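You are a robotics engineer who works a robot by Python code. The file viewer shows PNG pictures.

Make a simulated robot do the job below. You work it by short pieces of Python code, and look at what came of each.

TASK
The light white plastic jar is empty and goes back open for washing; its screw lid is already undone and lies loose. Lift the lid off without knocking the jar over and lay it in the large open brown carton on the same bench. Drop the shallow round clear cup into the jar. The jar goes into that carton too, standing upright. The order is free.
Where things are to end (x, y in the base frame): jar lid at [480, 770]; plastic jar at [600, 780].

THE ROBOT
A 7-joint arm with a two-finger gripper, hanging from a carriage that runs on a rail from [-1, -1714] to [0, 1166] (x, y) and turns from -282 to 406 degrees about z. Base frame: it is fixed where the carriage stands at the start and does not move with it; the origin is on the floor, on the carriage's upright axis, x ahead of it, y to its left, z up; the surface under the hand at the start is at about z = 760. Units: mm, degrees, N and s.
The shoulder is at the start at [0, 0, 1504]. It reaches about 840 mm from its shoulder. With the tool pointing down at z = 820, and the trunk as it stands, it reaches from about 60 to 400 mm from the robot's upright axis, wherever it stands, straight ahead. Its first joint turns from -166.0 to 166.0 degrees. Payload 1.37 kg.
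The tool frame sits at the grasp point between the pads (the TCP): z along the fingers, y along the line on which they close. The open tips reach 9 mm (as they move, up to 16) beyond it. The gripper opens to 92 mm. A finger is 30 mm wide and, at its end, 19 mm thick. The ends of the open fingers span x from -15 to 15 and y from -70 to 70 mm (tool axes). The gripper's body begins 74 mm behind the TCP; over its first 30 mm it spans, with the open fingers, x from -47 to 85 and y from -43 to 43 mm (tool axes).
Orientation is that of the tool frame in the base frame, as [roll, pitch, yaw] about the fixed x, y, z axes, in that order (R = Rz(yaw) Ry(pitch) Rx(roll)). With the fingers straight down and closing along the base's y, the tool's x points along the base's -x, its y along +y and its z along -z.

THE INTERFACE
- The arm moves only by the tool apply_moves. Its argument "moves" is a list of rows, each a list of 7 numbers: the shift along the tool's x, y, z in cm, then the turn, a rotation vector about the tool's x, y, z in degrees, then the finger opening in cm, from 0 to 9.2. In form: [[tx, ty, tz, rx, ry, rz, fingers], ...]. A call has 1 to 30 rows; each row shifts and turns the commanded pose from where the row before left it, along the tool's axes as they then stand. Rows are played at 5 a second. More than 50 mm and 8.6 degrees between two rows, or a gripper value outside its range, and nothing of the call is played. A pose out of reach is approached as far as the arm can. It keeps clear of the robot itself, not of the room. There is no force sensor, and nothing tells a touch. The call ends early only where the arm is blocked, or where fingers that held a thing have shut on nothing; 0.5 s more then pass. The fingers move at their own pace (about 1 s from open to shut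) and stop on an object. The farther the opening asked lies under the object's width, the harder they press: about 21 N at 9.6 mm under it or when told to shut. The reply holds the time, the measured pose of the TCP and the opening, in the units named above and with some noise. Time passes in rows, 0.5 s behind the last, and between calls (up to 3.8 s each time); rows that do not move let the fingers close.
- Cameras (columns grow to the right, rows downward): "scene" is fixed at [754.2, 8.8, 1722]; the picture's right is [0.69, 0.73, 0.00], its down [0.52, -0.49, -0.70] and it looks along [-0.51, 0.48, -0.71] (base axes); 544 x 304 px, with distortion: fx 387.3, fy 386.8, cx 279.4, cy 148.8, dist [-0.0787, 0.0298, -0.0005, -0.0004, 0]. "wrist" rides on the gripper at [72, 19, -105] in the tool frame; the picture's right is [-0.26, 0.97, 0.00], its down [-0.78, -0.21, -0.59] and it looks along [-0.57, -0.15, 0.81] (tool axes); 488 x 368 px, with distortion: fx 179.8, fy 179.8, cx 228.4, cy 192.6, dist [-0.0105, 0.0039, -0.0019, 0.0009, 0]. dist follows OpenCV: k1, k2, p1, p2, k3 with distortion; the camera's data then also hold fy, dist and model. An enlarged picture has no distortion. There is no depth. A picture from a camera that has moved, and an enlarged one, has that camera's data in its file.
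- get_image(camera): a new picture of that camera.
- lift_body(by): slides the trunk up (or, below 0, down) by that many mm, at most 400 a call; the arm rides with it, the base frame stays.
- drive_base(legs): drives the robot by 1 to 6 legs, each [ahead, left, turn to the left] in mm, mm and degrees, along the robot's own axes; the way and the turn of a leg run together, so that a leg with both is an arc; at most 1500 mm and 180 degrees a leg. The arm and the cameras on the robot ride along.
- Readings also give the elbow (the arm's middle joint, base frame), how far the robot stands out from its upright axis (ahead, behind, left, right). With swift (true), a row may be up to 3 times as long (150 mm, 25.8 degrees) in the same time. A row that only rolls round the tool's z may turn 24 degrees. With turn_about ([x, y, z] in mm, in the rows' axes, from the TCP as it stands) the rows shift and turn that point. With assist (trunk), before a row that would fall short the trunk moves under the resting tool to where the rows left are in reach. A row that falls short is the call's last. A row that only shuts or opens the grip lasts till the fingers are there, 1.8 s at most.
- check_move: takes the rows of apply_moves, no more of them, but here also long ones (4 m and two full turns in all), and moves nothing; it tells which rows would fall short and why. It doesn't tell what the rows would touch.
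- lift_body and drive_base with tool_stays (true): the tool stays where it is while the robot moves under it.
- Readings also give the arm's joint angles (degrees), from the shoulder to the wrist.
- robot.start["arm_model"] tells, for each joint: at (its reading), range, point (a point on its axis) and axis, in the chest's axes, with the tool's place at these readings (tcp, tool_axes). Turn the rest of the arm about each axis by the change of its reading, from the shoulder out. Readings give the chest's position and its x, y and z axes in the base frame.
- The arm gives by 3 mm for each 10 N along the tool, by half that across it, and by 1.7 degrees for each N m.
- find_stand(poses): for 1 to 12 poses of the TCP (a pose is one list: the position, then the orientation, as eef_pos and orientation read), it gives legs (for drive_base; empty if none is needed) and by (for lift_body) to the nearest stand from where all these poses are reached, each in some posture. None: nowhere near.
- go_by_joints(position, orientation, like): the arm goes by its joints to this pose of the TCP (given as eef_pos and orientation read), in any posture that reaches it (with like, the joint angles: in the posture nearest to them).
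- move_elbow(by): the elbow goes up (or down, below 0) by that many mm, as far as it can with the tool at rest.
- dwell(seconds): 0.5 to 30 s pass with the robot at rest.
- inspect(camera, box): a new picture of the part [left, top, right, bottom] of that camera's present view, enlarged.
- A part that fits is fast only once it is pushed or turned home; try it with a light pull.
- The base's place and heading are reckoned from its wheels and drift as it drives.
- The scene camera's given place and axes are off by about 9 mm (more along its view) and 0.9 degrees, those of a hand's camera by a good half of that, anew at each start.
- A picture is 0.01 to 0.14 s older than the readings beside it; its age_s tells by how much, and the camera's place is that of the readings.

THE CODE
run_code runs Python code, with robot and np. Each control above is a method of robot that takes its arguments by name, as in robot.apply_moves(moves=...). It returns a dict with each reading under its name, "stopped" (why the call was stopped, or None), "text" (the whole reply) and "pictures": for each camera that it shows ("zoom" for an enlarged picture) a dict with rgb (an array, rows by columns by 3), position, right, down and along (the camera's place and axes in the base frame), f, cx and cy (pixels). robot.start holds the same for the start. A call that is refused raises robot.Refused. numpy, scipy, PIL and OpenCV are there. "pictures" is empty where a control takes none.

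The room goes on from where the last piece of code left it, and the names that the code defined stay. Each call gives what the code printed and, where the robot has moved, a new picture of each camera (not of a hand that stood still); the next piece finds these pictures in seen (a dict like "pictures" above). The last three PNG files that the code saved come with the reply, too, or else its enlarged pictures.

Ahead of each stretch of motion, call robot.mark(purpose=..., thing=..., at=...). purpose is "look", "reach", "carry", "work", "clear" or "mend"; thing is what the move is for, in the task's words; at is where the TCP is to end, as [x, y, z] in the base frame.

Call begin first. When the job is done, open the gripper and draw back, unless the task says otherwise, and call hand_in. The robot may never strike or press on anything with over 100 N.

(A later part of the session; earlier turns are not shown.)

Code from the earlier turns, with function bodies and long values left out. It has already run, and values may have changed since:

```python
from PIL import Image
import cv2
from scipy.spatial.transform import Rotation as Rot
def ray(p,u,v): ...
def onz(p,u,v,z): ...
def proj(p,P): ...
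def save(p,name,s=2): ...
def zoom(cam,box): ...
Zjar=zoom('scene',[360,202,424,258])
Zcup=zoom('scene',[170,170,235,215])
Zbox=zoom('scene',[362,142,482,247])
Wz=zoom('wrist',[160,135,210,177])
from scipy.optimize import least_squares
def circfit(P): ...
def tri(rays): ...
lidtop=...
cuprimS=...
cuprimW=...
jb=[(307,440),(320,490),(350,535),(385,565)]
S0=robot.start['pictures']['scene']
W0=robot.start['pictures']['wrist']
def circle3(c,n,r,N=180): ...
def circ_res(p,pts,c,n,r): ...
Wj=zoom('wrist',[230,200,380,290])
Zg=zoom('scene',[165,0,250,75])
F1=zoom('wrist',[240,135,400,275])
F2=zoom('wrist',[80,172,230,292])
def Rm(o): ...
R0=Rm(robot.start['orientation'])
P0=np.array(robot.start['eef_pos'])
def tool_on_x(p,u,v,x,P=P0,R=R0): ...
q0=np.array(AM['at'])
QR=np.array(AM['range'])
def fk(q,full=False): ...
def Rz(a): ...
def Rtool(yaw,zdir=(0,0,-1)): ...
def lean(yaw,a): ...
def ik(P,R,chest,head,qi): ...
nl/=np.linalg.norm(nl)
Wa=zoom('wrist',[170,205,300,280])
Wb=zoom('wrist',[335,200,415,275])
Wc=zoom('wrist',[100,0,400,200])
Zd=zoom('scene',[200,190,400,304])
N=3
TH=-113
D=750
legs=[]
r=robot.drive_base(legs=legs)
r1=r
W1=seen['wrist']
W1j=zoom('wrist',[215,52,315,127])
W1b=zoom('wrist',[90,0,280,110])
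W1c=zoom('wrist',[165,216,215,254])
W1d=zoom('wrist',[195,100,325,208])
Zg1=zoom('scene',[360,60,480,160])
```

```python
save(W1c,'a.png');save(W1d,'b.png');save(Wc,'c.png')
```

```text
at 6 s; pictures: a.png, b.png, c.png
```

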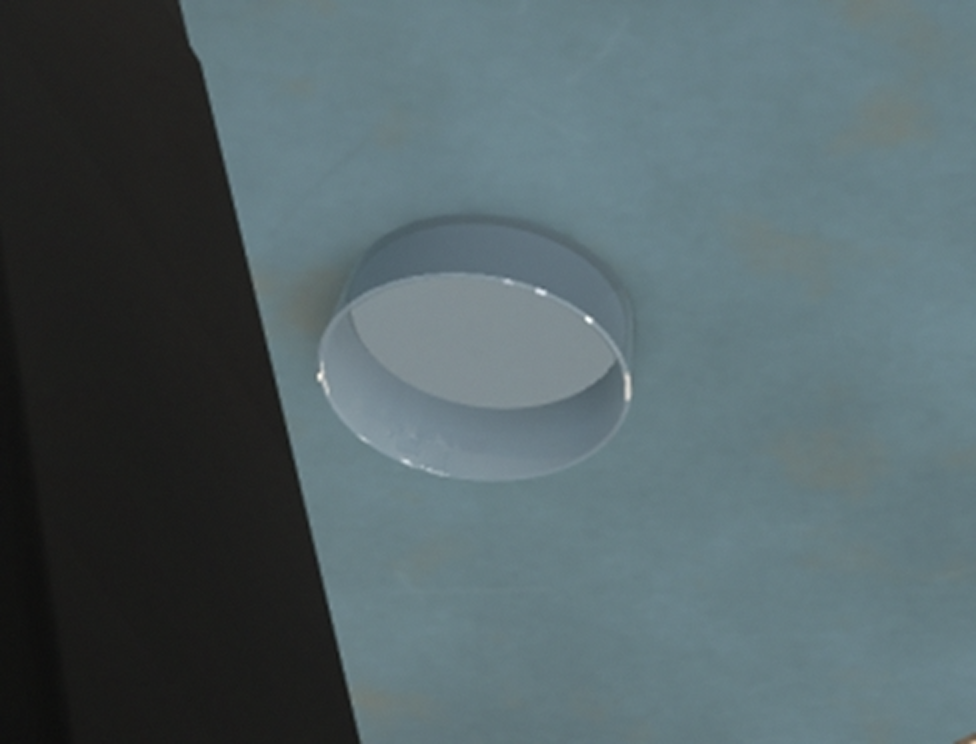

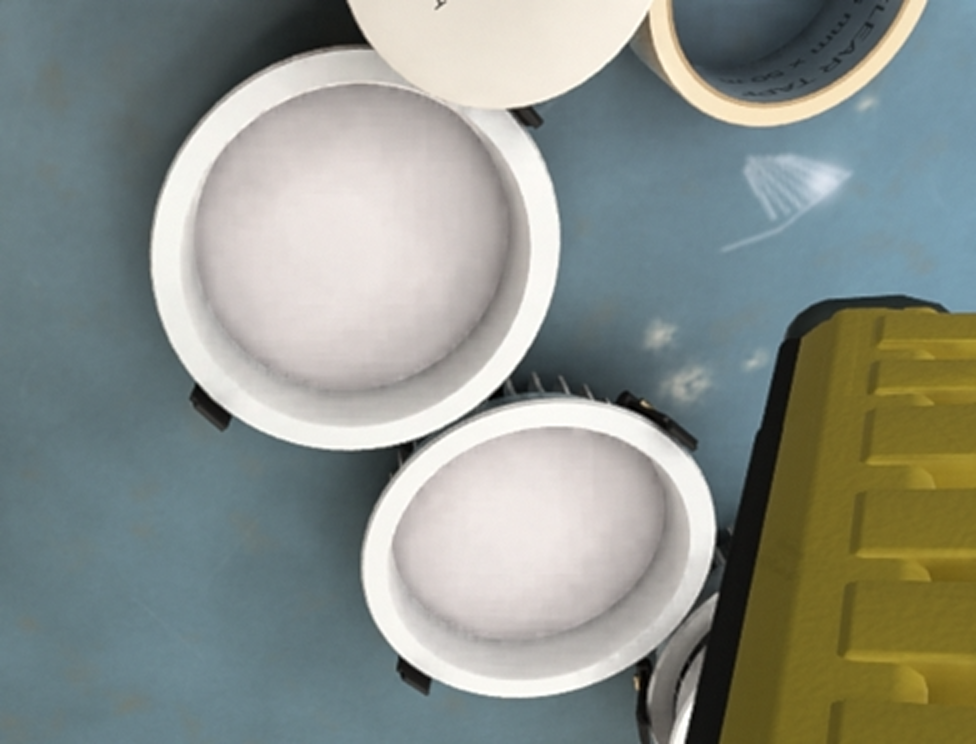

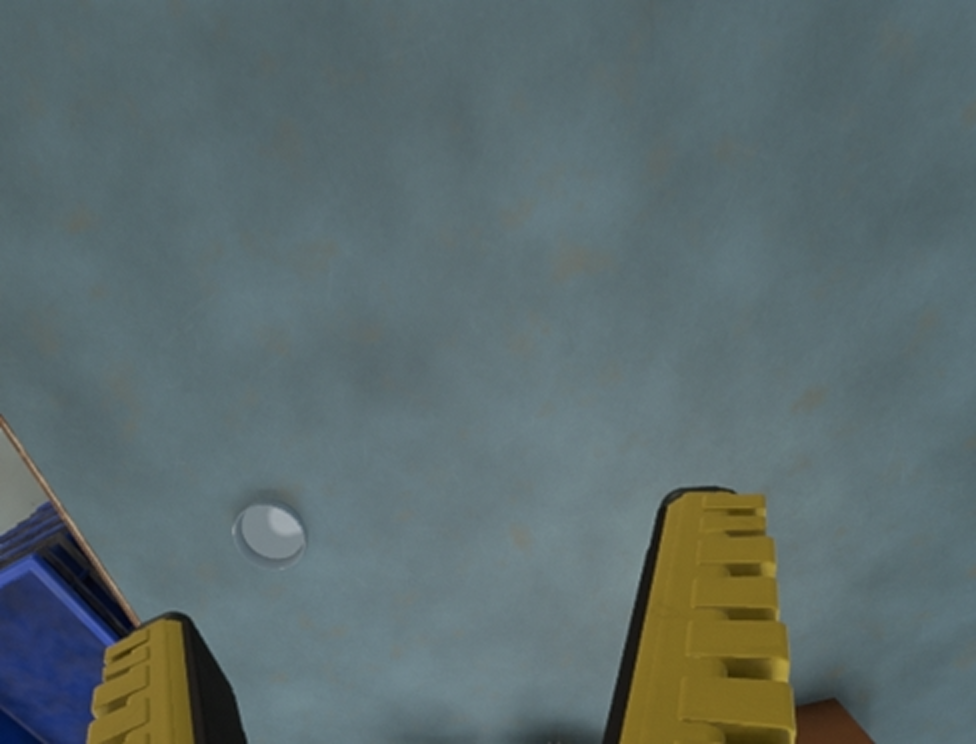

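```python
from scipy.ndimage import map_coordinates, gaussian_filter
def H(l): return [((u+.5)/2-.5,(v+.5)/2-.5) for u,v in l]
def rays(p,pts):
    pts=np.array(pts,float).reshape(-1,2);f=p['f'];fy=p.get('fy',f)
    if 'dist' in p:
        K=np.array([[f,0,p['cx']],[0,fy,p['cy']],[0,0,1]])
        xy=cv2.undistortPoints(pts[:,None],K,np.array(p['dist'],float))[:,0]
    else: xy=np.c_[(pts[:,0]-p['cx'])/f,(pts[:,1]-p['cy'])/fy]
    d=np.c_[xy,np.ones(len(xy))];return d/np.linalg.norm(d,axis=1)[:,None]
def campose(ps):
    o=np.mean([p['position'] for p in ps],0);M=np.mean([np.c_[p['right'],p['down'],p['along']] for p in ps],0)
    U,_,Vt=np.linalg.svd(M);return o,U@Vt
for p in (W1,W1j,W1b,W1c,W1d): print(p['position'],np.array(p['along'])*1000)
views={'S':campose([S0]),'w0':campose([W0,Wz,Wa,Wb,Wj,F1,F2]),'w1':campose([W1,W1j,W1b,W1c,W1d])}
tools={'w0':(P0,R0),'w1':(np.array(r1['eef_pos']),Rm(r1['orientation']))}
pobs=[];cobs=[];tobs=[]
def PO(n,v,p,uv,s=1): pobs.append((n,v,rays(p,H([uv]))[0],s/p['f']))
def CO(n,v,p,l,s=1): cobs.append((n,v,rays(p,l),s/p['f']))
PO('boxTL','S',Zbox,(419,31));PO('boxTL','w0',Wb,(482,279));PO('boxTL','w1',W1b,(35,53))
PO('boxNL','S',Zbox,(250,208));PO('boxNL','w1',W1b,(472,519))
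PO('boxTR','S',Zbox,(864,271));PO('boxTR','w0',Wb,(407,683))
PO('boxTLin','S',Zbox,(386,151));PO('boxTLin','w1',W1b,(197,121))
PO('tabc','S',Zbox,(1056,274));PO('tabc','w0',Wb,(660,493))
PO('spot','S',Zbox,(122,128),1.5);PO('spot','w1',W1b,(226,537),1.5)
PO('spot2','S',Zd,(722,488),1.5);PO('spot2','w1',W1d,(659,335),1.5)
PO('spot3','S',Zd,(806,517),1.5);PO('spot3','w1',W1d,(723,251),1.5)
PO('M','S',Zjar,(449,149),1.5);PO('M','w1',W1j,(370,482),1.5)
PO('8','S',Zjar,(607,203));PO('8','w1',W1j,(543,319))
PO('x','S',Zjar,(557,187));PO('x','w1',W1j,(490,372))
CO('lid','S',Zjar,H(lidtop))
CO('lid','w1',W1j,H([(225,375),(238,290),(275,211),(340,145),(410,108),(485,98),(570,118),(640,175),(688,265),(701,350),(688,440),(640,533),(570,593),(500,622),(440,628),(370,614),(300,567),(245,475)]))
CO('cup','S',Zcup,cuprimS);CO('cup','w0',Wz,H(cuprimW))
CO('cup','w1',W1c,H([(319,370),(335,318),(385,284),(450,272),(510,281),(588,319),(629,385),(615,432),(565,469),(495,481),(408,463),(360,438)]))
CO('dl1','S',Zd,H([(641,175),(668,105),(770,68),(870,105),(921,200),(880,283),(790,308),(700,277)]))
CO('dl1','w1',W1d,H([(151,262),(185,145),(260,74),(340,49),(540,160),(560,240),(525,352),(440,428),(350,450),(250,426),(180,355)]))
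CO('dl2','S',Zd,H([(420,345),(455,260),(560,216),(670,257),(717,355),(680,440),(600,478)]))
CO('dl2','w1',W1d,H([(362,575),(400,475),(470,418),(560,398),(660,427),(716,525),(680,625),(600,683),(525,697),(410,660)]))
CO('dl2','w0',Wa,H([(341,410),(385,347),(480,321),(580,350),(622,412),(590,470),(440,496),(370,462)]))
CO('dl1','w0',Wa,H([(625,388),(665,322),(780,285),(660,445),(760,471)]))
circ0={'lid':[548,600,880,44,-0.29,0.06],'cup':[54,330,780,31.5],'dl1':[440,540,835,70],'dl2':[440,400,835,70]}
def solve(verbose=True):
    global CAM,PTS,CIR,MOUNT,TP
    vn=list(views);pn=sorted({o[0] for o in pobs});cn=sorted({o[0] for o in cobs});tn=sorted({o[0] for o in tobs})
    p0=[tri([(views[v][0],views[v][1]@d) for n,v,d,s in pobs if n==k])[0] for k in pn]
    x0=np.r_[np.zeros(6+6*len(vn)),np.ravel(p0),np.concatenate([circ0[c] for c in cn]),np.ravel([tp0[t] for t in tn])]
    def unpack(x):
        m=x[:6];i=6;cam={};pri=[m[:3]/3.5,m[3:]/0.35]
        for v in vn:
            e=x[i:i+6];i+=6;o,R=views[v]
            if v=='S': sg=[7,7,7,.6,.6,.6]
            else:
                o=o+R@m[:3];R=R@Rot.from_rotvec(np.radians(m[3:])).as_matrix()
                sg=[4,4,.6,.12,.12,.4] if v=='w0' else [.5,.5,.5,.1,.1,.1]
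            cam[v]=(o+e[:3],Rot.from_rotvec(np.radians(e[3:])).as_matrix()@R);pri.append(e/sg)
        pts={}
        for k in pn: pts[k]=x[i:i+3];i+=3
        cir={}
        for k in cn: L=len(circ0[k]);cir[k]=x[i:i+L];i+=L
        tp={}
        for k in tn: tp[k]=x[i:i+3];i+=3
        return cam,pts,cir,tp,pri
    def f(x,det=False):
        cam,pts,cir,tp,res=unpack(x);info=[]
        for n,v,d,s in pobs:
            o,R=cam[v];c=R.T@(pts[n]-o);e=(c[:2]/c[2]-d[:2]/d[2])/s;res.append(e);info.append((n,v,e))
        for n,v,d,s in cobs:
            o,R=cam[v];c=cir[n];nn=np.r_[c[4:6],1] if len(c)>4 else np.array([0,0,1.]);D=d@R.T
            t=((c[:3]-o)@nn)/(D@nn);X=o+D*t[:,None];e=(np.linalg.norm(X-c[:3],axis=1)-c[3])/(s*t);res.append(e);info.append((n,v,e))
        for n,sg,v,tv,d,s in tobs:
            o,R=cam[v];P,Rt=tools[tv];c=R.T@(P+Rt@(tp[n]*sg)-o);e=(c[:2]/c[2]-d[:2]/d[2])/s;res.append(e);info.append((n,v,e))
        zs=[pts[k][2] for k in ('spot','spot2','spot3','tabc')];res.append((zs-np.mean(zs))/0.7)
        return info if det else np.concatenate(res)
    s=least_squares(f,x0,loss='soft_l1',f_scale=2,x_scale='jac')
    CAM,PTS,CIR,TP,_=unpack(s.x);MOUNT=s.x[:6]
    if verbose:
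        print('mount',np.round(MOUNT,2).tolist())
        for i,v in enumerate(vn): print(v,np.round(s.x[6+6*i:12+6*i],2).tolist())
        for k in PTS: print(k,PTS[k],end='; ')
        print()
        for k in CIR: print(k,np.round(CIR[k],3).tolist())
        print(TP)
        print([(n,v,round(float(np.sqrt(np.mean(e**2))),1)) for n,v,e in f(s.x,True) if np.sqrt(np.mean(e**2))>1])
tp0={'rib':[15,70,0]}
def TO(n,sg,v,tv,p,uv,s=1.5): tobs.append((n,np.array([sg[0],sg[1],1]),v,tv,rays(p,H([uv]))[0],s/p['f']))
TO('rib',(1,1),'w0','w0',F1,(568,56));TO('rib',(1,-1),'w0','w0',F2,(350,130))
TO('rib',(1,1),'w1','w1',F1,(568,56));TO('rib',(1,-1),'w1','w1',F2,(350,130))
TO('rib',(1,1),'S','w1',Zg1,(533,544),2);TO('rib',(-1,1),'S','w1',Zg1,(461,565),2)
TO('rib',(1,-1),'S','w0',Zg,(354,494),2);TO('rib',(-1,1),'S','w0',Zg,(735,371),2)
solve()
```

```text
[ 524.9  667.9 1253.2] [-360.5 -464.9 -808.6]
[ 524.9  667.9 1253.2] [-360.5 -464.9 -808.6]
[ 524.9  667.9 1253.2] [-360.5 -464.9 -808.6]
[ 524.9  667.9 1253.2] [-360.5 -464.9 -808.6]
[ 524.9  667.9 1253.2] [-360.5 -464.9 -808.6]
mount [0.42, -0.16, 1.78, 0.14, -0.3, -0.25]
S [4.18, -6.0, 6.6, -0.95, -0.11, -0.09]
w0 [-0.7, -0.98, -0.17, 0.02, 0.01, 0.08]
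w1 [0.01, -0.04, 0.09, 0.03, 0.03, -0.0]
8 [563.3 597.6 881.3]; M [523.9 592.  867.9]; boxNL [420.  685.1 854.6]; boxTL [407.2 854.1 853. ]; boxTLin [411.7 849.4 760.2]; boxTR [654.5 871.3 854.1]; spot [292.7 758.3 753.1]; spot2 [526.9 407.1 753. ]; spot3 [564.5 424.3 753.2]; tabc [ 716.3 1045.5  752.9]; x [551.5 595.5 877.4]; 
cup [54.799, 324.337, 771.801, 31.688]
dl1 [452.735, 529.214, 814.478, 72.66]
dl2 [440.542, 382.266, 815.339, 72.69]
lid [545.221, 596.98, 874.336, 44.354, -0.3, 0.083]
{'rib': array([13.7, 71.3,  3.7])}
[('dl2', 'S', 1.2), ('dl2', 'w0', 1.2)]
at 6 s; pictures: none, as the robot has not moved
```

```python
r2=robot.lift_body(by=-185);print(r2['text'])
W2j=zoom('wrist',[200,20,370,150]);W2b=zoom('wrist',[60,0,240,135]);W2d=zoom('wrist',[170,110,330,260]);Zg2=zoom('scene',[330,110,450,230])
save(W2j,'a.png');save(W2b,'b.png');save(W2d,'c.png')
```

```text
clock: 8.6
eef_pos: [479.8, 608.9, 963.0]
orientation: [179.9, 0.0, 66.9]
finger_gap: 91.6
joint angles: [-103.8, 50.5, -26.1, 91.1, -0.1, -115.2, 103.7]
elbow: [212.2, 713.5, 1093.5]
trunk travel left (down, up): [-358.0, 302.0]
robot x, y, heading: [-1.9, 751.6, -113.0]
stands out: [325.0, 161.0, 567.0, 94.0]
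chest position: [1.2, 748.6, 1319.7]
chest axes: [[-0.3908, -0.9205, 0.0], [0.9205, -0.3908, 0.0], [0.0, 0.0, 1.0]]
at 9 s; pictures: scene, wrist, a.png, b.png, c.png
```

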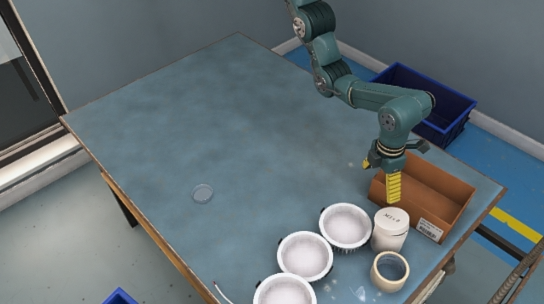

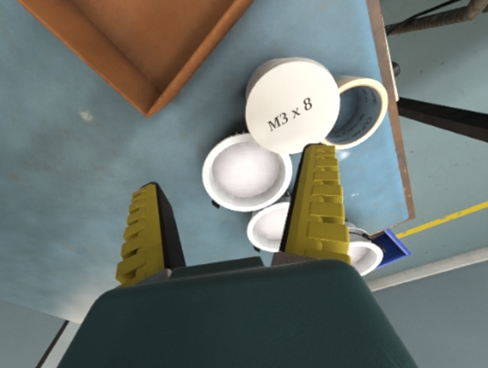

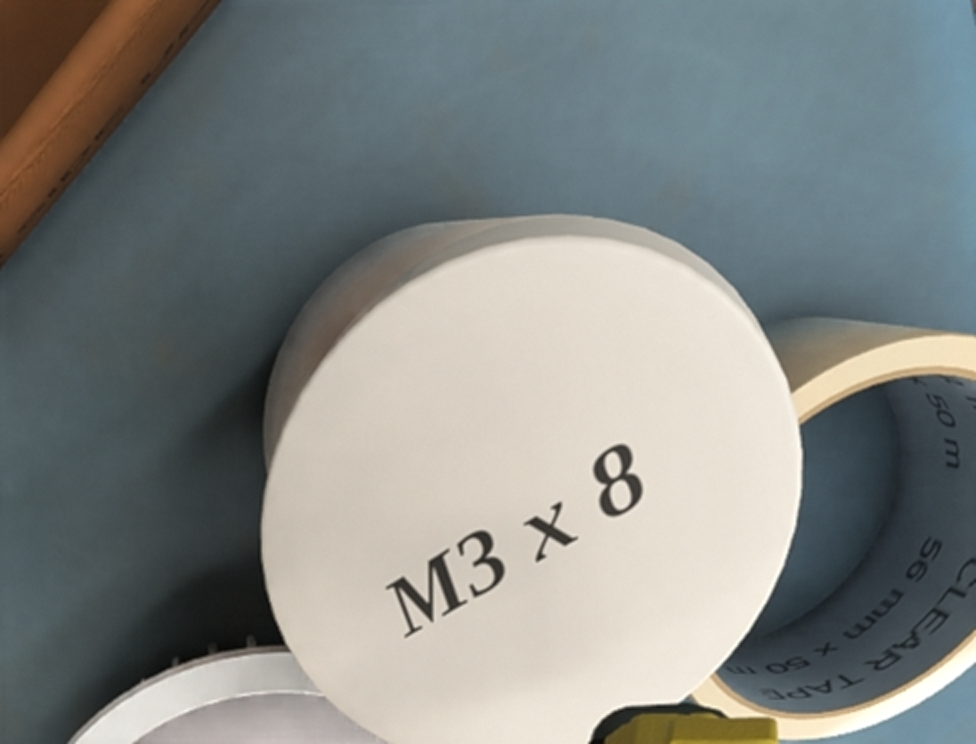

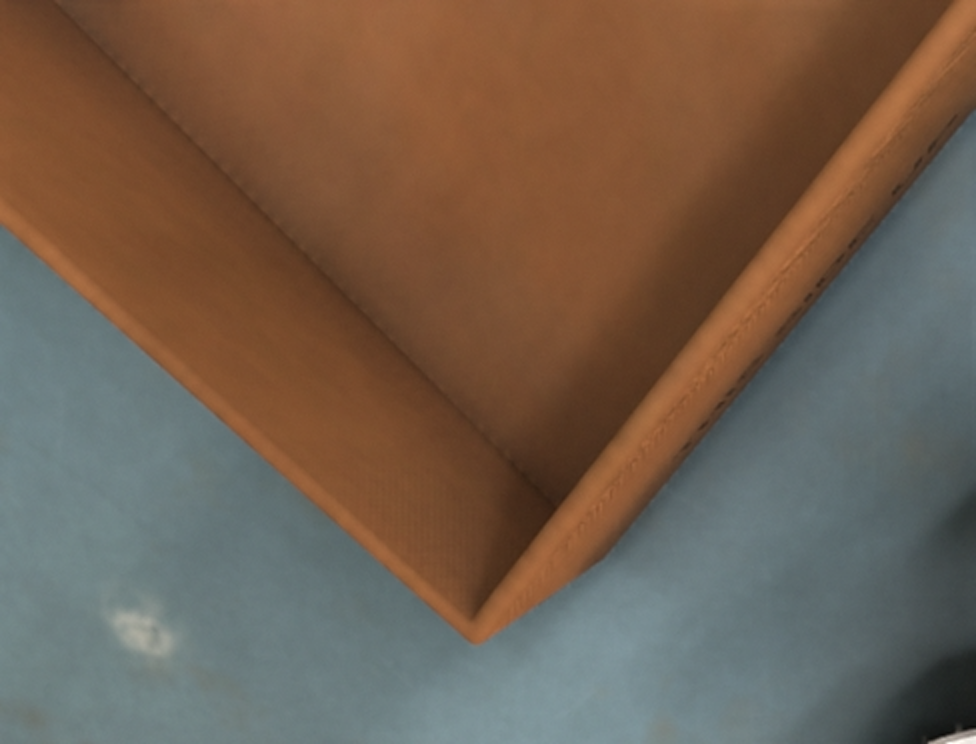

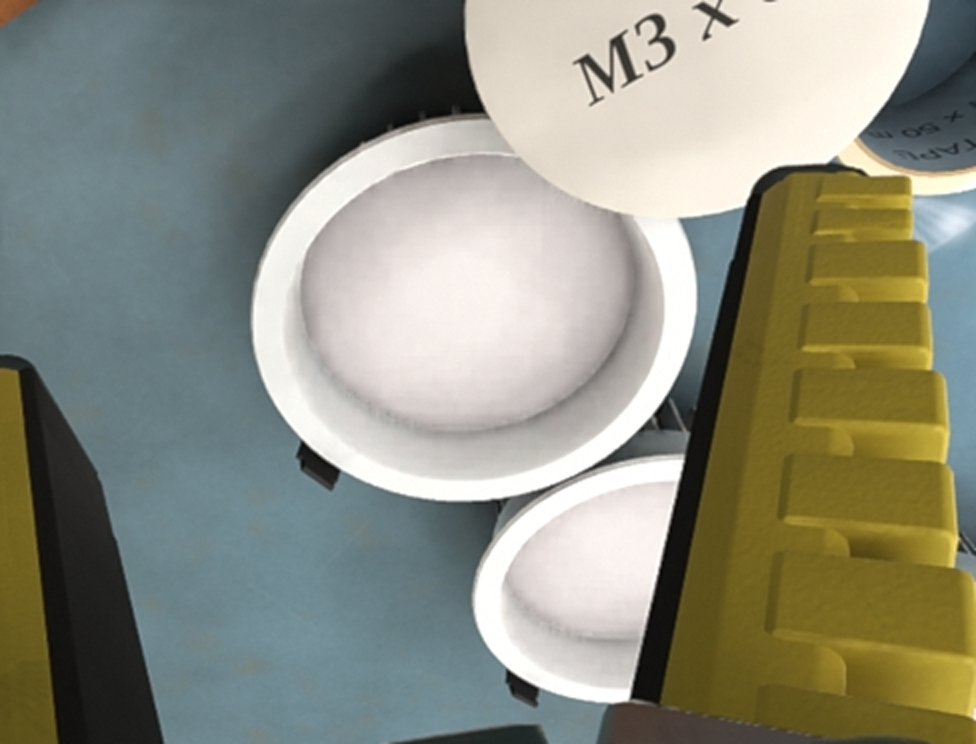

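```python
views['w2']=campose([W2j]);tools['w2']=(np.array(r2['eef_pos']),Rm(r2['orientation']))
PO('boxNL','w2',W2b,(476,648),1.5);PO('spot','w2',W2b,(143,632),2)
PO('boxNLb','w2',W2b,(604,560),1.5);PO('boxNLb','S',Zbox,(220,323))
PO('M','w2',W2j,(411,630),1.5);PO('8','w2',W2j,(618,480));PO('x','w2',W2j,(551,531))
CO('lid','w2',W2j,H([(261,530),(285,428),(345,333),(440,265),(560,236),(660,254),(735,306),(785,385),(802,475),(782,575),(730,657),(290,648),(340,712)]),1.3)
CO('lid','w2',W2d,H([(480,95),(530,165),(600,206),(680,218),(730,211),(870,115)]),1.3)
CO('dl1','w2',W2d,H([(252,320),(285,222),(370,144),(460,120),(696,290),(665,402),(570,477),(460,501),(350,477),(280,412)]))
solve()
from scipy.spatial.transform import Slerp
from scipy.interpolate import CubicSpline
CP=np.array(r2['eef_pos']);CR=Rm(r2['orientation']);CG=9.2
def mkrows(poses):
    P,R=CP,CR;rows=[]
    for p,r,g in poses:
        rows.append([float(x) for x in np.r_[R.T@(np.array(p)-P)/10,np.degrees(Rot.from_matrix(R.T@r).as_rotvec()),g]]);P,R=np.array(p,float),r
    return rows
def play(poses):
    global CP,CR,CG,last
    last=robot.apply_moves(moves=mkrows(poses))
    CP,CR,CG=np.array(poses[-1][0],float),poses[-1][1],poses[-1][2]
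    print('stopped',last['stopped'],'| pos',last['eef_pos'],'aim',CP,'ori',last['orientation'],'rot err',np.degrees(Rot.from_matrix(Rm(last['orientation'])@CR.T).as_rotvec()),'gap',last['finger_gap'],'q',last['joint angles'])
    if last['stopped']: print(last['text'])
    return last
def bez(ctrl,n,R1=None,g1=None,Rs=None,g0=None,rspan=(0,1),gspan=(0,1),ease=0.6):
    ctrl=np.array(ctrl,float);Rs=CR if Rs is None else Rs;R1=Rs if R1 is None else R1;g0=CG if g0 is None else g0;g1=g0 if g1 is None else g1
    from math import comb
    t=np.linspace(0,1,400);m=len(ctrl)-1
    C=sum(comb(m,i)*((1-t)**(m-i)*t**i)[:,None]*ctrl[i] for i in range(m+1))
    L=np.r_[0,np.cumsum(np.linalg.norm(np.diff(C,axis=0),axis=1))];sl=Slerp([0,1],Rot.from_matrix([Rs,R1]));out=[]
    for k in range(1,n+1):
        u=k/n;s=(1-ease)*u+ease*(1-np.cos(np.pi*u))/2
        fr=lambda sp: float(np.clip((u-sp[0])/(sp[1]-sp[0]),0,1))
        out.append((np.array([np.interp(s*L[-1],L,C[:,i]) for i in range(3)]),sl(fr(rspan)).as_matrix(),round(g0+(g1-g0)*fr(gspan),2)))
    return out
lc=CIR['lid'][:3];nl=np.r_[CIR['lid'][4:6],1];nl/=np.linalg.norm(nl)
Rl=Rtool(28,-nl)
ps=bez([CP,lc+nl*75,lc+nl*24],7,Rl)
print(np.array(mkrows(ps)));print(robot.check_move(moves=mkrows(ps))['text'])
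def cam(p,v):
    q=dict(p);o,R=CAM[v];q.update(position=o,right=R[:,0],down=R[:,1],along=R[:,2]);return q
def wcam(p):
    o,R=campose([p]);o=o+R@MOUNT[:3];R=R@Rot.from_rotvec(np.radians(MOUNT[3:])).as_matrix()
    q=dict(p);q.update(position=o,right=R[:,0],down=R[:,1],along=R[:,2]);return q
def overlay(p,curves,name,s=2):
    im=cv2.resize(np.array(p['rgb'],np.uint8),None,fx=s,fy=s,interpolation=cv2.INTER_CUBIC)
    cols=[(255,0,0),(0,255,0),(0,0,255),(255,0,255),(0,255,255),(255,128,0)]
    for i,c in enumerate(curves):
        for u,v in (proj(p,c)+.5)*s-.5:
            if abs(u)<5000 and abs(v)<5000: cv2.circle(im,(int(round(u)),int(round(v))),1,cols[i%6],-1)
    Image.fromarray(im).save(name)
Zc=cam(Zjar,'S')
print(circfit([onz(Zc,u,v,756) for u,v in H(jb+[(612,555)])]))
overlay(Zc,[circle3(lc,nl,44.3,90),circle3(lc-nl*19,nl,44.3,90),circle3([552,595,756],[0,0,1],44,90),circle3([552,595,860],[0,0,1],41,90)],'a.png')
```

```text
mount [0.2, -0.43, 1.71, 0.14, -0.31, -0.25]
S [3.56, -6.58, 7.28, -0.97, -0.14, -0.14]
w0 [-0.52, -0.78, -0.18, 0.01, 0.01, 0.06]
w1 [0.04, -0.17, 0.07, -0.01, 0.02, -0.01]
w2 [-0.04, 0.14, 0.02, 0.04, 0.01, 0.01]
8 [563.4 597.4 880.8]; M [524.1 591.9 867.3]; boxNL [420.2 684.9 854.3]; boxNLb [421.  684.6 756.3]; boxTL [407.5 854.  852.7]; boxTLin [411.9 849.4 759.6]; boxTR [655.1 871.2 853.7]; spot [293.1 758.6 752.5]; spot2 [527.  406.7 752.4]; spot3 [564.7 423.9 752.6]; tabc [ 717.1 1045.6  752.3]; x [551.7 595.4 876.9]; 
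cup [54.693, 324.142, 771.55, 31.702]
dl1 [452.803, 528.946, 814.312, 72.721]
dl2 [440.597, 381.956, 815.079, 72.741]
lid [545.36, 596.863, 873.774, 44.403, -0.303, 0.082]
{'rib': array([13.8, 71.3,  3.8])}
[('dl2', 'S', 1.2), ('dl2', 'w0', 1.2)]
[[ 0.2  0.7  0.3 -2.2  1.2  5.5  9.2]
 [ 0.4  1.   0.7 -2.2  1.2  5.5  9.2]
 [ 0.5  1.1  1.1 -2.2  1.2  5.5  9.2]
 [ 0.5  0.9  1.5 -2.2  1.2  5.5  9.2]
 [ 0.3  0.5  1.5 -2.2  1.2  5.5  9.2]
 [ 0.1  0.2  1.3 -2.2  1.2  5.5  9.2]
 [ 0.   0.   0.8 -2.2  1.2  5.5  9.2]]
every row is in reach
(array([554.9, 594.2]), np.float64(42.466306824947466), np.float64(0.03804449955068594))
at 9 s; pictures: scene, wrist, a.png
```

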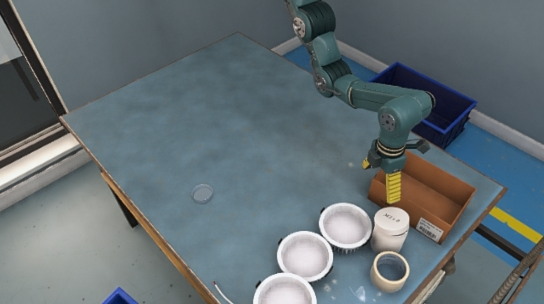

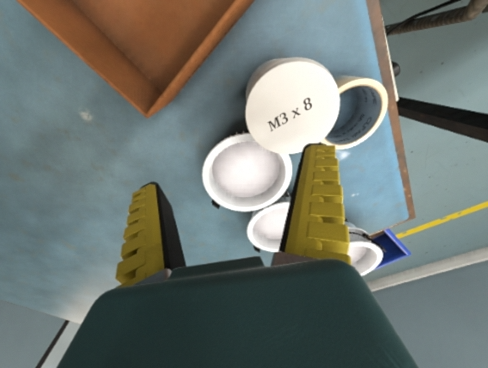

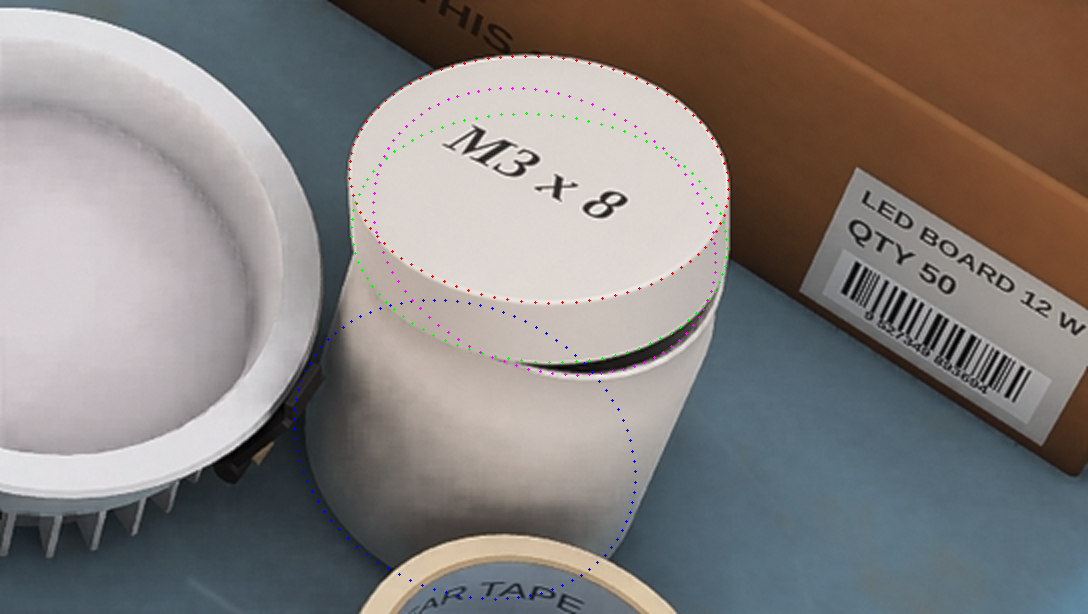

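```python
r3=play(ps)
W3j=zoom('wrist',[125,70,355,250]);Zg3=zoom('scene',[350,175,440,250])
overlay(wcam(W3j),[circle3(lc,nl,44.4,90)],'a.png');overlay(cam(Zg3,'S'),[circle3(lc,nl,44.4,90),[CP+CR@(TP['rib']*[a,b,1]) for a in(1,-1) for b in (1,-1)]],'b.png')
```

```text
stopped None | pos [540.3, 598.9, 898.0] aim [538.4 598.7 896.7] ori [167.6, -12.8, 29.6] rot err [-0.1 -0.3  0.2] gap 91.6 q [-104.4, 46.0, -26.8, 83.9, -1.9, -85.5, 143.0]
at 11 s; pictures: scene, wrist, a.png, b.png
```

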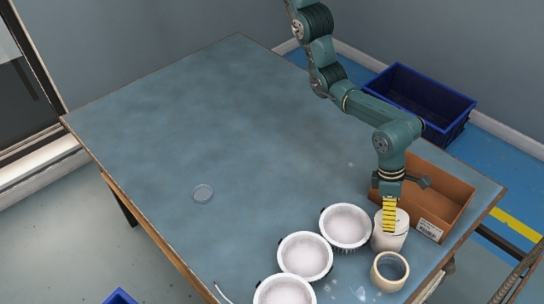

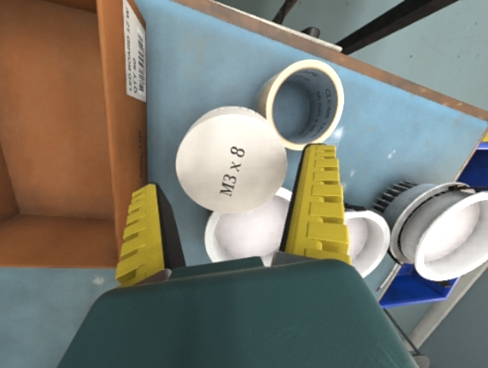

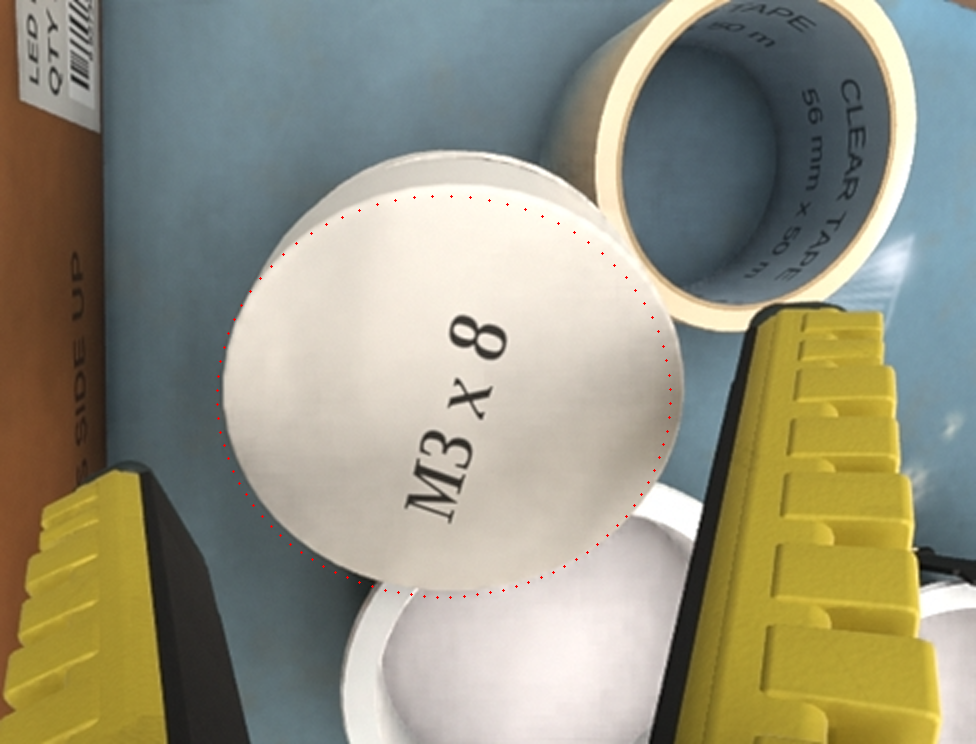

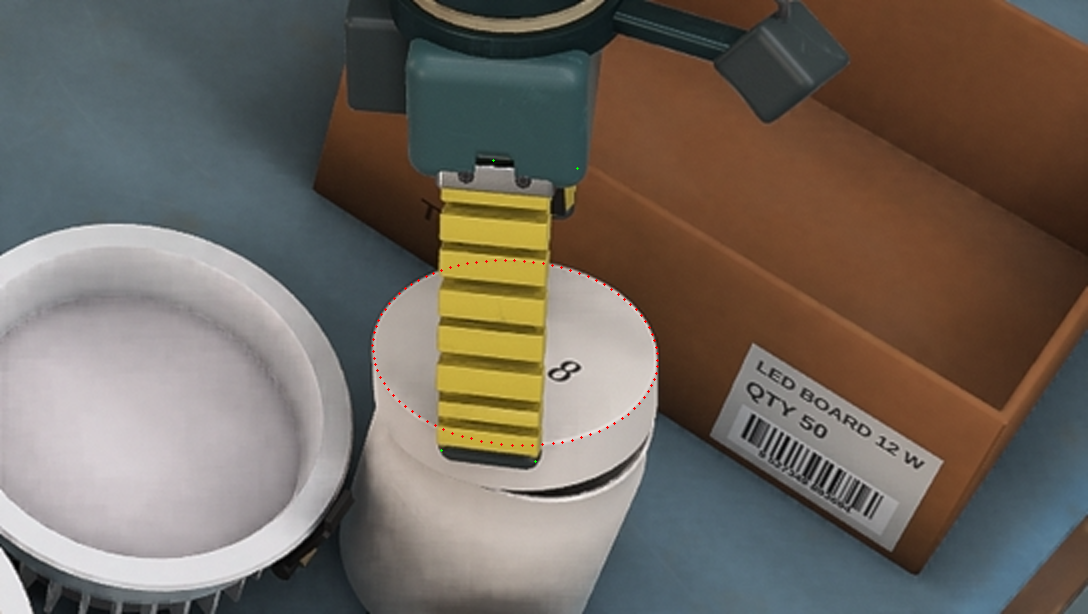

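```python
W3=robot.get_image(camera='wrist')['pictures']['wrist']
print(W3['position'],W3j['position'],r3['pictures']['wrist']['position'] if 'wrist' in r3['pictures'] else None)
views['w3']=campose([W3j]);tools['w3']=(np.array(r3['eef_pos']),Rm(r3['orientation']))
for v in ('w0','w1','w2','w3'):
    P,R=tools[v];print(v,R.T@(views[v][0]-P),np.round((R.T@views[v][1])[:,2],4).tolist())
PO('M','w3',W3j,(452,517),1.5);PO('8','w3',W3j,(478,338));PO('x','w3',W3j,(471,398))
lid3=H([(223,385),(240,305),(290,241),(360,199),(450,184),(540,200),(620,250),(668,315),(683,390),(668,465),(625,528),(550,575),(460,591),(370,578),(295,537),(243,468)])
CO('lid','w3',W3j,lid3,1.3)
TO('rib',(1,1),'S','w3',Zg3,(540,454),2);TO('rib',(-1,1),'S','w3',Zg3,(438,444),2)
solve()
P,R=tools['w3'];lc=CIR['lid'][:3];nl=np.r_[CIR['lid'][4:6],1];nl/=np.linalg.norm(nl)
print('lid in tool',R.T@(lc-P),np.degrees(R.T@nl))
A,B=wcam(F1),wcam(F2)
print('right pad',[tool_on_x(A,u/2,v/2,12) for u,v in [(395,78),(335,330),(270,615),(420,47),(490,41)]])
print('left pad',[tool_on_x(B,u/2,v/2,12) for u,v in [(515,80),(545,340),(583,596),(490,61),(465,61)]])
print('left far',[tool_on_x(B,u/2,v/2,-12) for u,v in [(595,210),(635,370),(681,578)]],'right far',tool_on_x(A,376/2,146/2,-12))
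Zf=zoom('scene',[368,185,412,240]);save(Zf,'a.png');save(zoom('wrist',[0,0,200,290]),'b.png')
```

```text
[ 577.7  624.5 1017.5] [ 577.7  624.5 1017.5] None
w0 [  71.4   19.7 -105. ] [-0.5718, -0.1531, 0.806]
w1 [  71.7   18.5 -104.9] [-0.569, -0.1507, 0.8084]
w2 [  72.5   18.2 -105.9] [-0.5697, -0.151, 0.8079]
w3 [  70.5   19.2 -104.9] [-0.5695, -0.1564, 0.807]
mount [-0.1, 3.43, -3.27, 0.09, -0.31, -0.23]
S [2.65, -5.27, 14.76, -1.05, -0.17, -0.14]
w0 [-0.59, -0.54, -0.11, -0.0, 0.01, 0.08]
w1 [0.23, -0.13, 0.19, -0.03, -0.0, 0.0]
w2 [0.13, 0.01, 0.36, 0.01, -0.01, 0.01]
w3 [-0.1, 0.28, -0.48, 0.06, 0.0, -0.0]
8 [563.1 597.2 888. ]; M [523.9 591.7 874.6]; boxNL [420.2 684.6 861.3]; boxNLb [421.  684.2 763.4]; boxTL [407.4 853.5 859.5]; boxTLin [412.  848.7 766.6]; boxTR [654.8 870.7 860.7]; spot [293.3 758.1 759.5]; spot2 [526.7 406.6 759.5]; spot3 [564.4 423.8 759.7]; tabc [ 716.8 1044.8  759.4]; x [551.5 595.2 884. ]; 
cup [54.769, 324.085, 778.676, 31.675]
dl1 [452.649, 528.752, 821.399, 72.66]
dl2 [440.412, 381.871, 822.204, 72.708]
lid [545.116, 596.727, 880.879, 44.37, -0.304, 0.086]
{'rib': array([14.2, 70.7, -3.5])}
[('dl2', 'S', 1.2), ('dl2', 'w0', 1.2)]
lid in tool [-0.8  0.4 17.9] [  0.3   0.  -57.3]
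right pad [array([12. , 54.2,  3.7]), array([ 12. ,  34.5, -41.5]), array([ 12. ,  22.5, -69.5]), array([12. , 59.6, 10.6]), array([12. , 67.1,  7.6])]
left pad [array([ 12. , -51.2,   2.1]), array([ 12. , -31.8, -45. ]), array([ 12. , -20.9, -69.9]), array([ 12. , -57. ,   8.7]), array([ 12. , -61.3,  10.3])]
left far [array([-12. , -53. ,   5.4]), array([-12. , -39.1, -26.3]), array([-12. , -27.8, -53.3])] right far [-12.   58.7  28.7]
at 11 s; pictures: a.png, b.png
```

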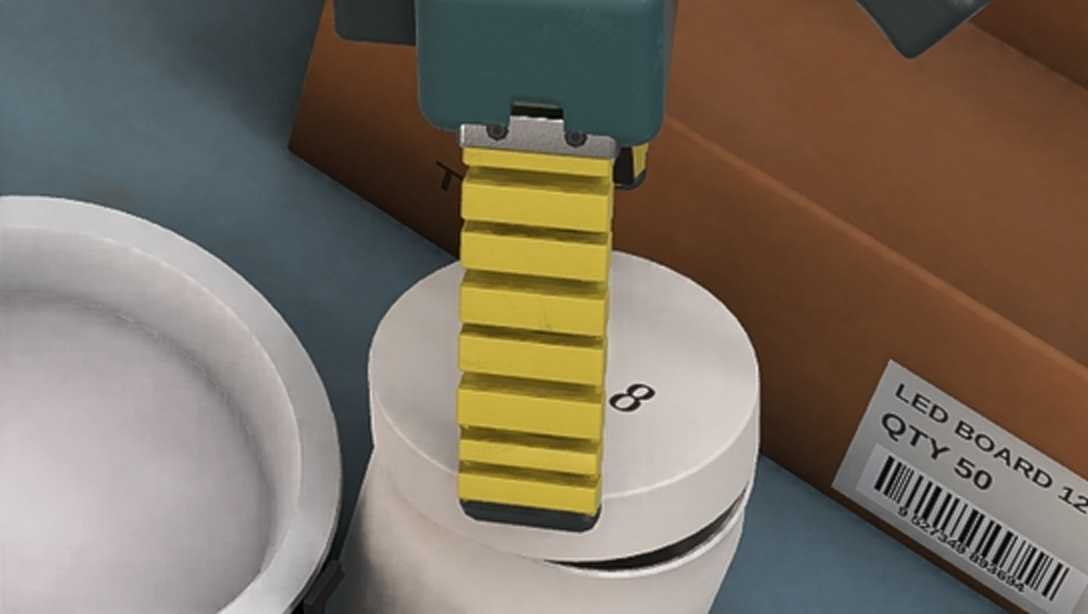

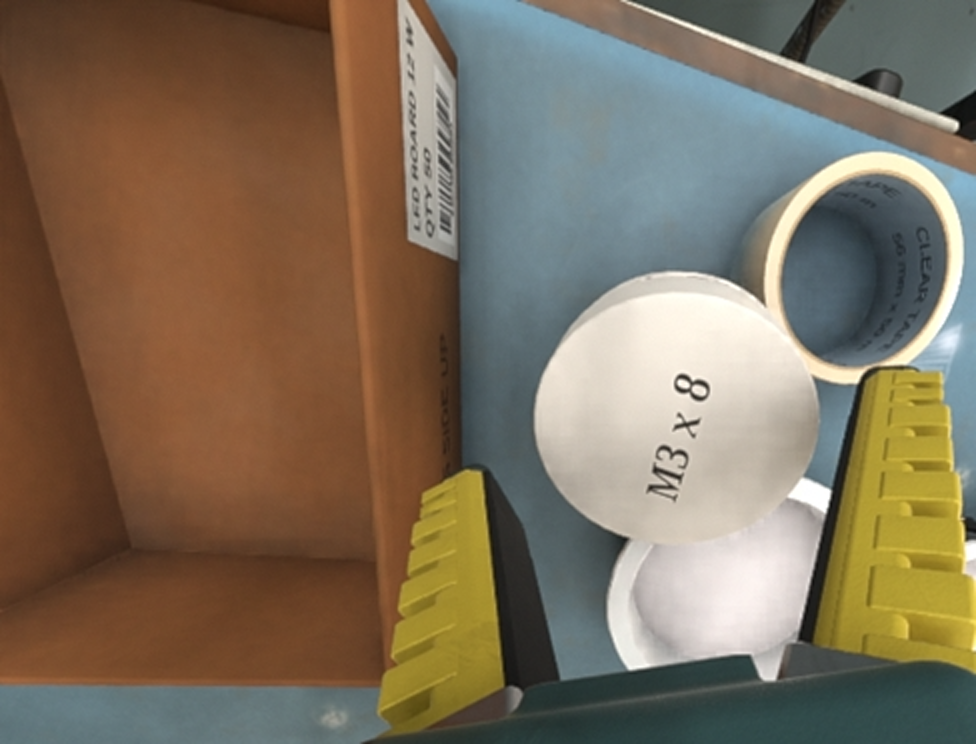

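```python
Pg=CP+CR@np.array([-0.8,0,26])
ps=bez([CP,Pg],4)+[(Pg,CR,9.2),(Pg,CR,8.0)]
r4=play(ps)
W4j=zoom('wrist',[110,90,360,280]);Zg4=zoom('scene',[355,190,430,255])
overlay(wcam(W4j),[circle3(lc,nl,44.4,90)],'a.png');overlay(cam(Zg4,'S'),[circle3(lc,nl,44.4,90)],'b.png')
```

```text
stopped None | pos [545.8, 596.6, 873.0] aim [545.3 596.3 871.7] ori [167.7, -12.7, 29.6] rot err [-0.1 -0.2  0.2] gap 87.7 q [-104.3, 47.5, -27.3, 77.4, -2.0, -80.0, 143.1]
at 12 s; pictures: scene, wrist, a.png, b.png
```

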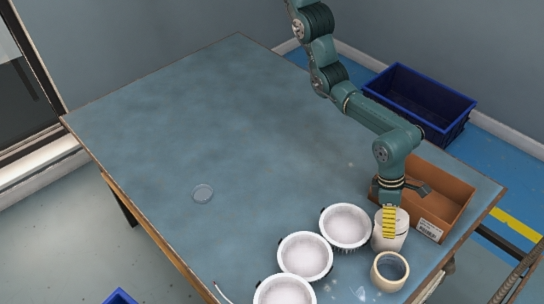

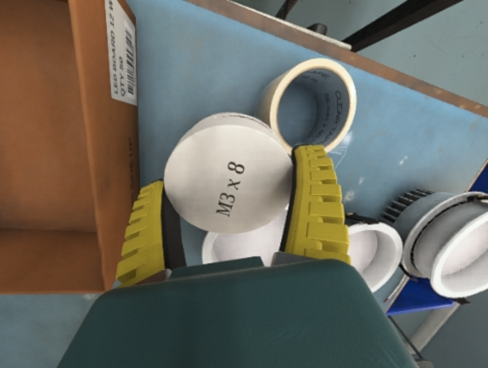

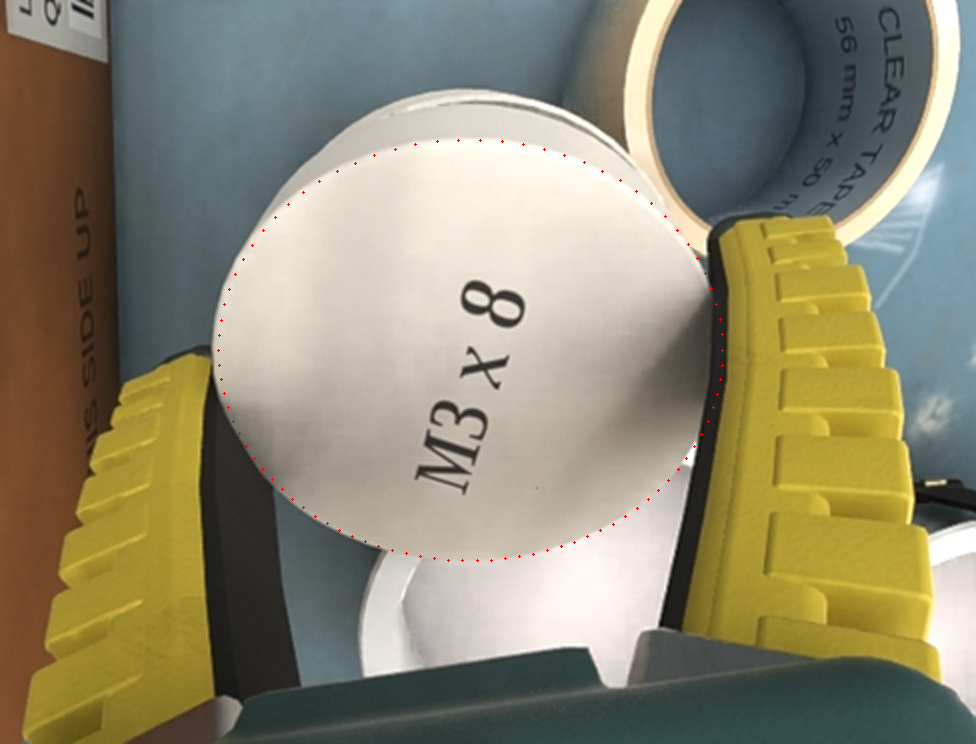

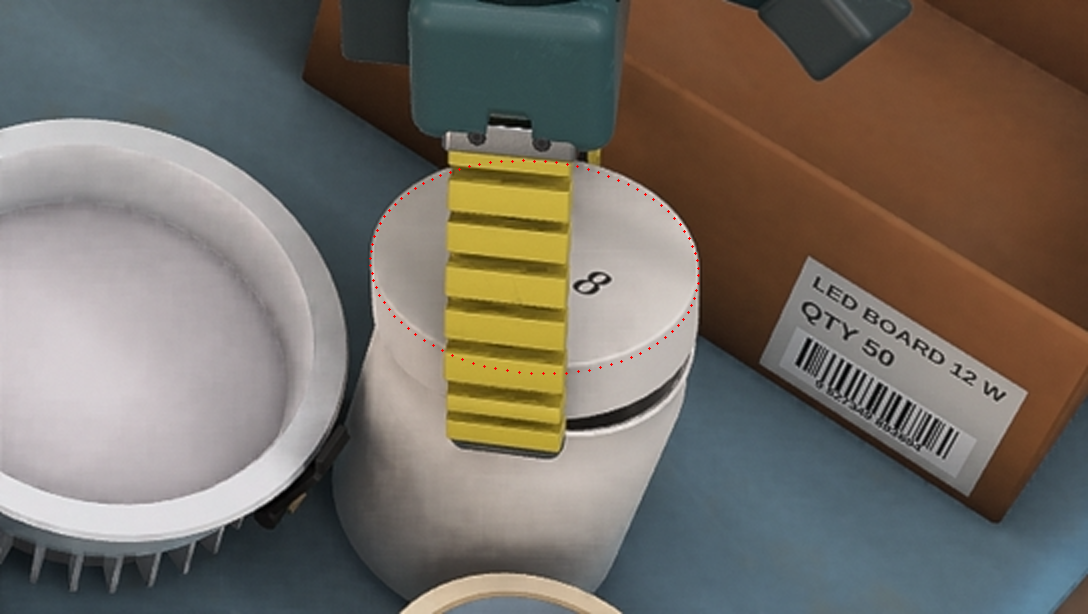

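```python
robot.mark(purpose='carry',thing='jar lid',at=[480,770,780])
ps=bez([CP,CP+nl*20,CP+np.array([-10,5,45])],5)
r5=play(ps)
W5j=zoom('wrist',[110,70,360,260]);Zg5=zoom('scene',[355,185,430,255])
P4,R4=np.array(r4['eef_pos']),Rm(r4['orientation']);P5,R5=np.array(r5['eef_pos']),Rm(r5['orientation'])
lT=R4.T@(lc-P4);nT=R4.T@nl;print(lT,nT)
overlay(wcam(W5j),[circle3(P5+R5@lT,R5@nT,44.4,90)],'a.png');overlay(cam(Zg5,'S'),[circle3(P5+R5@lT,R5@nT,44.4,90)],'b.png')
```

```text
stopped None | pos [535.7, 601.4, 917.0] aim [535.3 601.3 916.7] ori [167.7, -12.7, 29.6] rot err [-0.1 -0.2  0.2] gap 87.7 q [-104.6, 44.8, -24.8, 87.3, -2.0, -89.8, 143.1]
[ 1.2  1.2 -7.7] [ 0. -0. -1.]
at 14 s; pictures: scene, wrist, a.png, b.png
```

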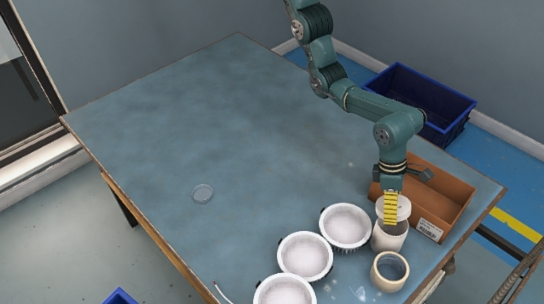

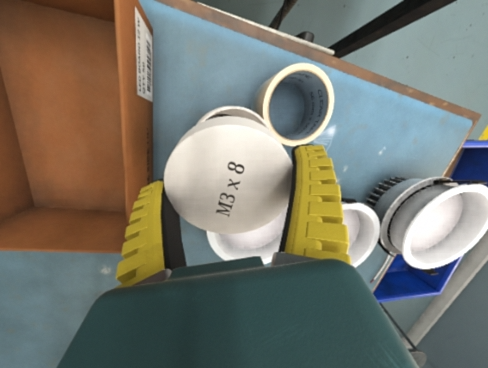

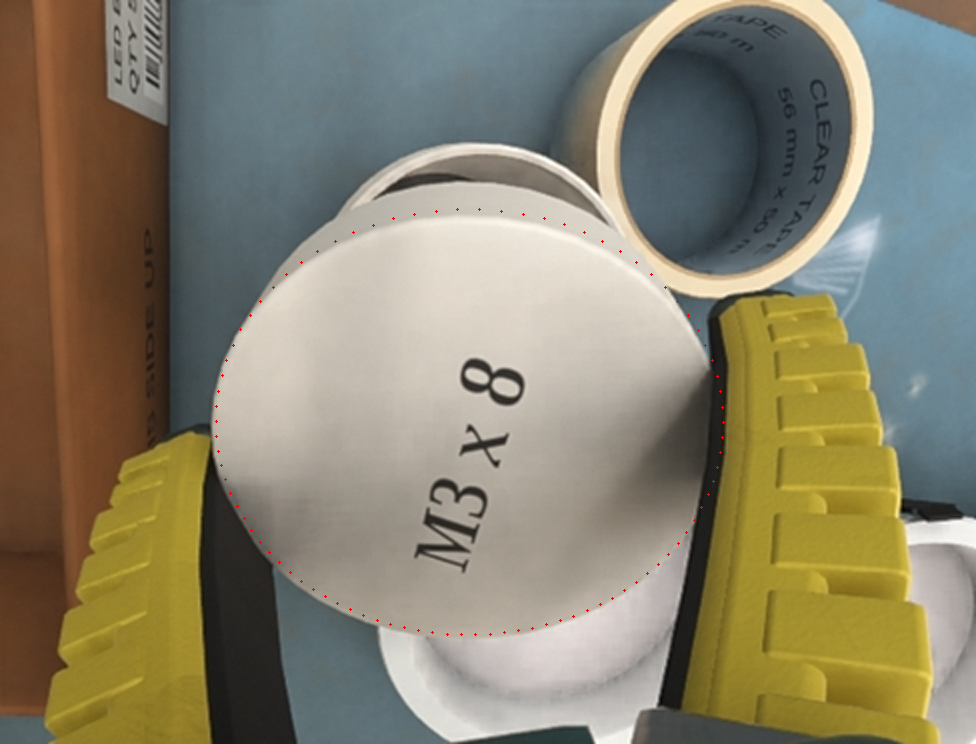

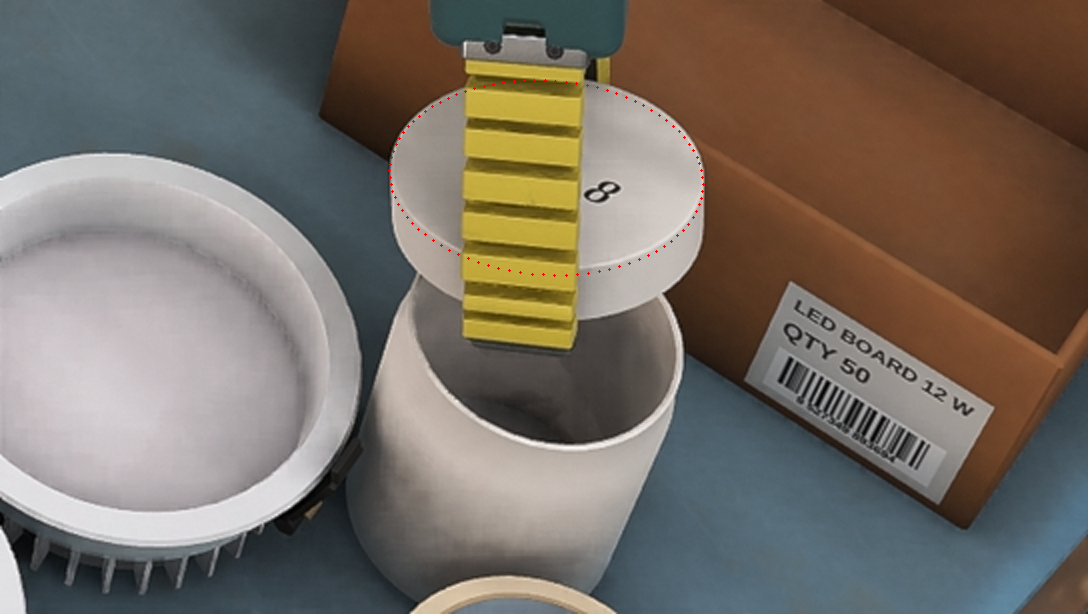

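```python
l5w=H([(212,425),(228,355),(280,287),(365,234),(470,216),(575,233),(660,283),(670,542),(590,605),(475,634),(360,616),(275,560),(228,493)])
l5s=H([(391,168),(410,118),(455,88),(600,89),(665,117),(704,178),(680,232),(630,260),(590,268),(455,246),(410,211)])
A=wcam(W5j);B=cam(Zg5,'S')
s=least_squares(lambda x:np.r_[circ_res(A,l5w,x[:3],[x[3],x[4],1],44.37),circ_res(B,l5s,x[:3],[x[3],x[4],1],44.37)],np.r_[P5+R5@lT,-.3,.08])
n5=np.r_[s.x[3:],1];n5/=np.linalg.norm(n5);lT=R5.T@(s.x[:3]-P5);nT=R5.T@n5
print(lT,np.degrees(nT),np.std(s.fun))
print('tips',[tool_on_x(A,u/2,v/2,12,P5,R5) for u,v in [(730,295),(780,291),(710,320),(200,426),(170,432)]])
Rp=Rtool(32)
ps=bez([CP,[510,690,925],[480,775,935],[480,773,900],[480,773,800]],12,Rp,rspan=(0,0.65))
print(np.array([p[0] for p in ps]));print(robot.check_move(moves=mkrows(ps))['text'])
```

```text
[ 1.2 -0.1 -7.6] [  0.9  -0.7 -57.3] 0.738624191248553
tips [array([12. , 53.4, 12.3]), array([12. , 61. ,  9.1]), array([12. , 47.7,  4.5]), array([ 12. , -52.6,  11.1]), array([ 12. , -59.6,  11.7])]
[[532.  612.8 917.8]
 [527.1 629.4 919.3]
 [520.6 650.6 921.1]
 [512.8 675.6 922.6]
 [503.9 703.3 922.5]
 [494.5 731.9 918.2]
 [486.  756.7 903.3]
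 [481.7 768.7 877.6]
 [480.4 772.1 851.6]
 [480.1 772.9 829.4]
 [480.  773.  812. ]
 [480.  773.  800. ]]
every row is in reach
at 14 s; pictures: scene, wrist
```

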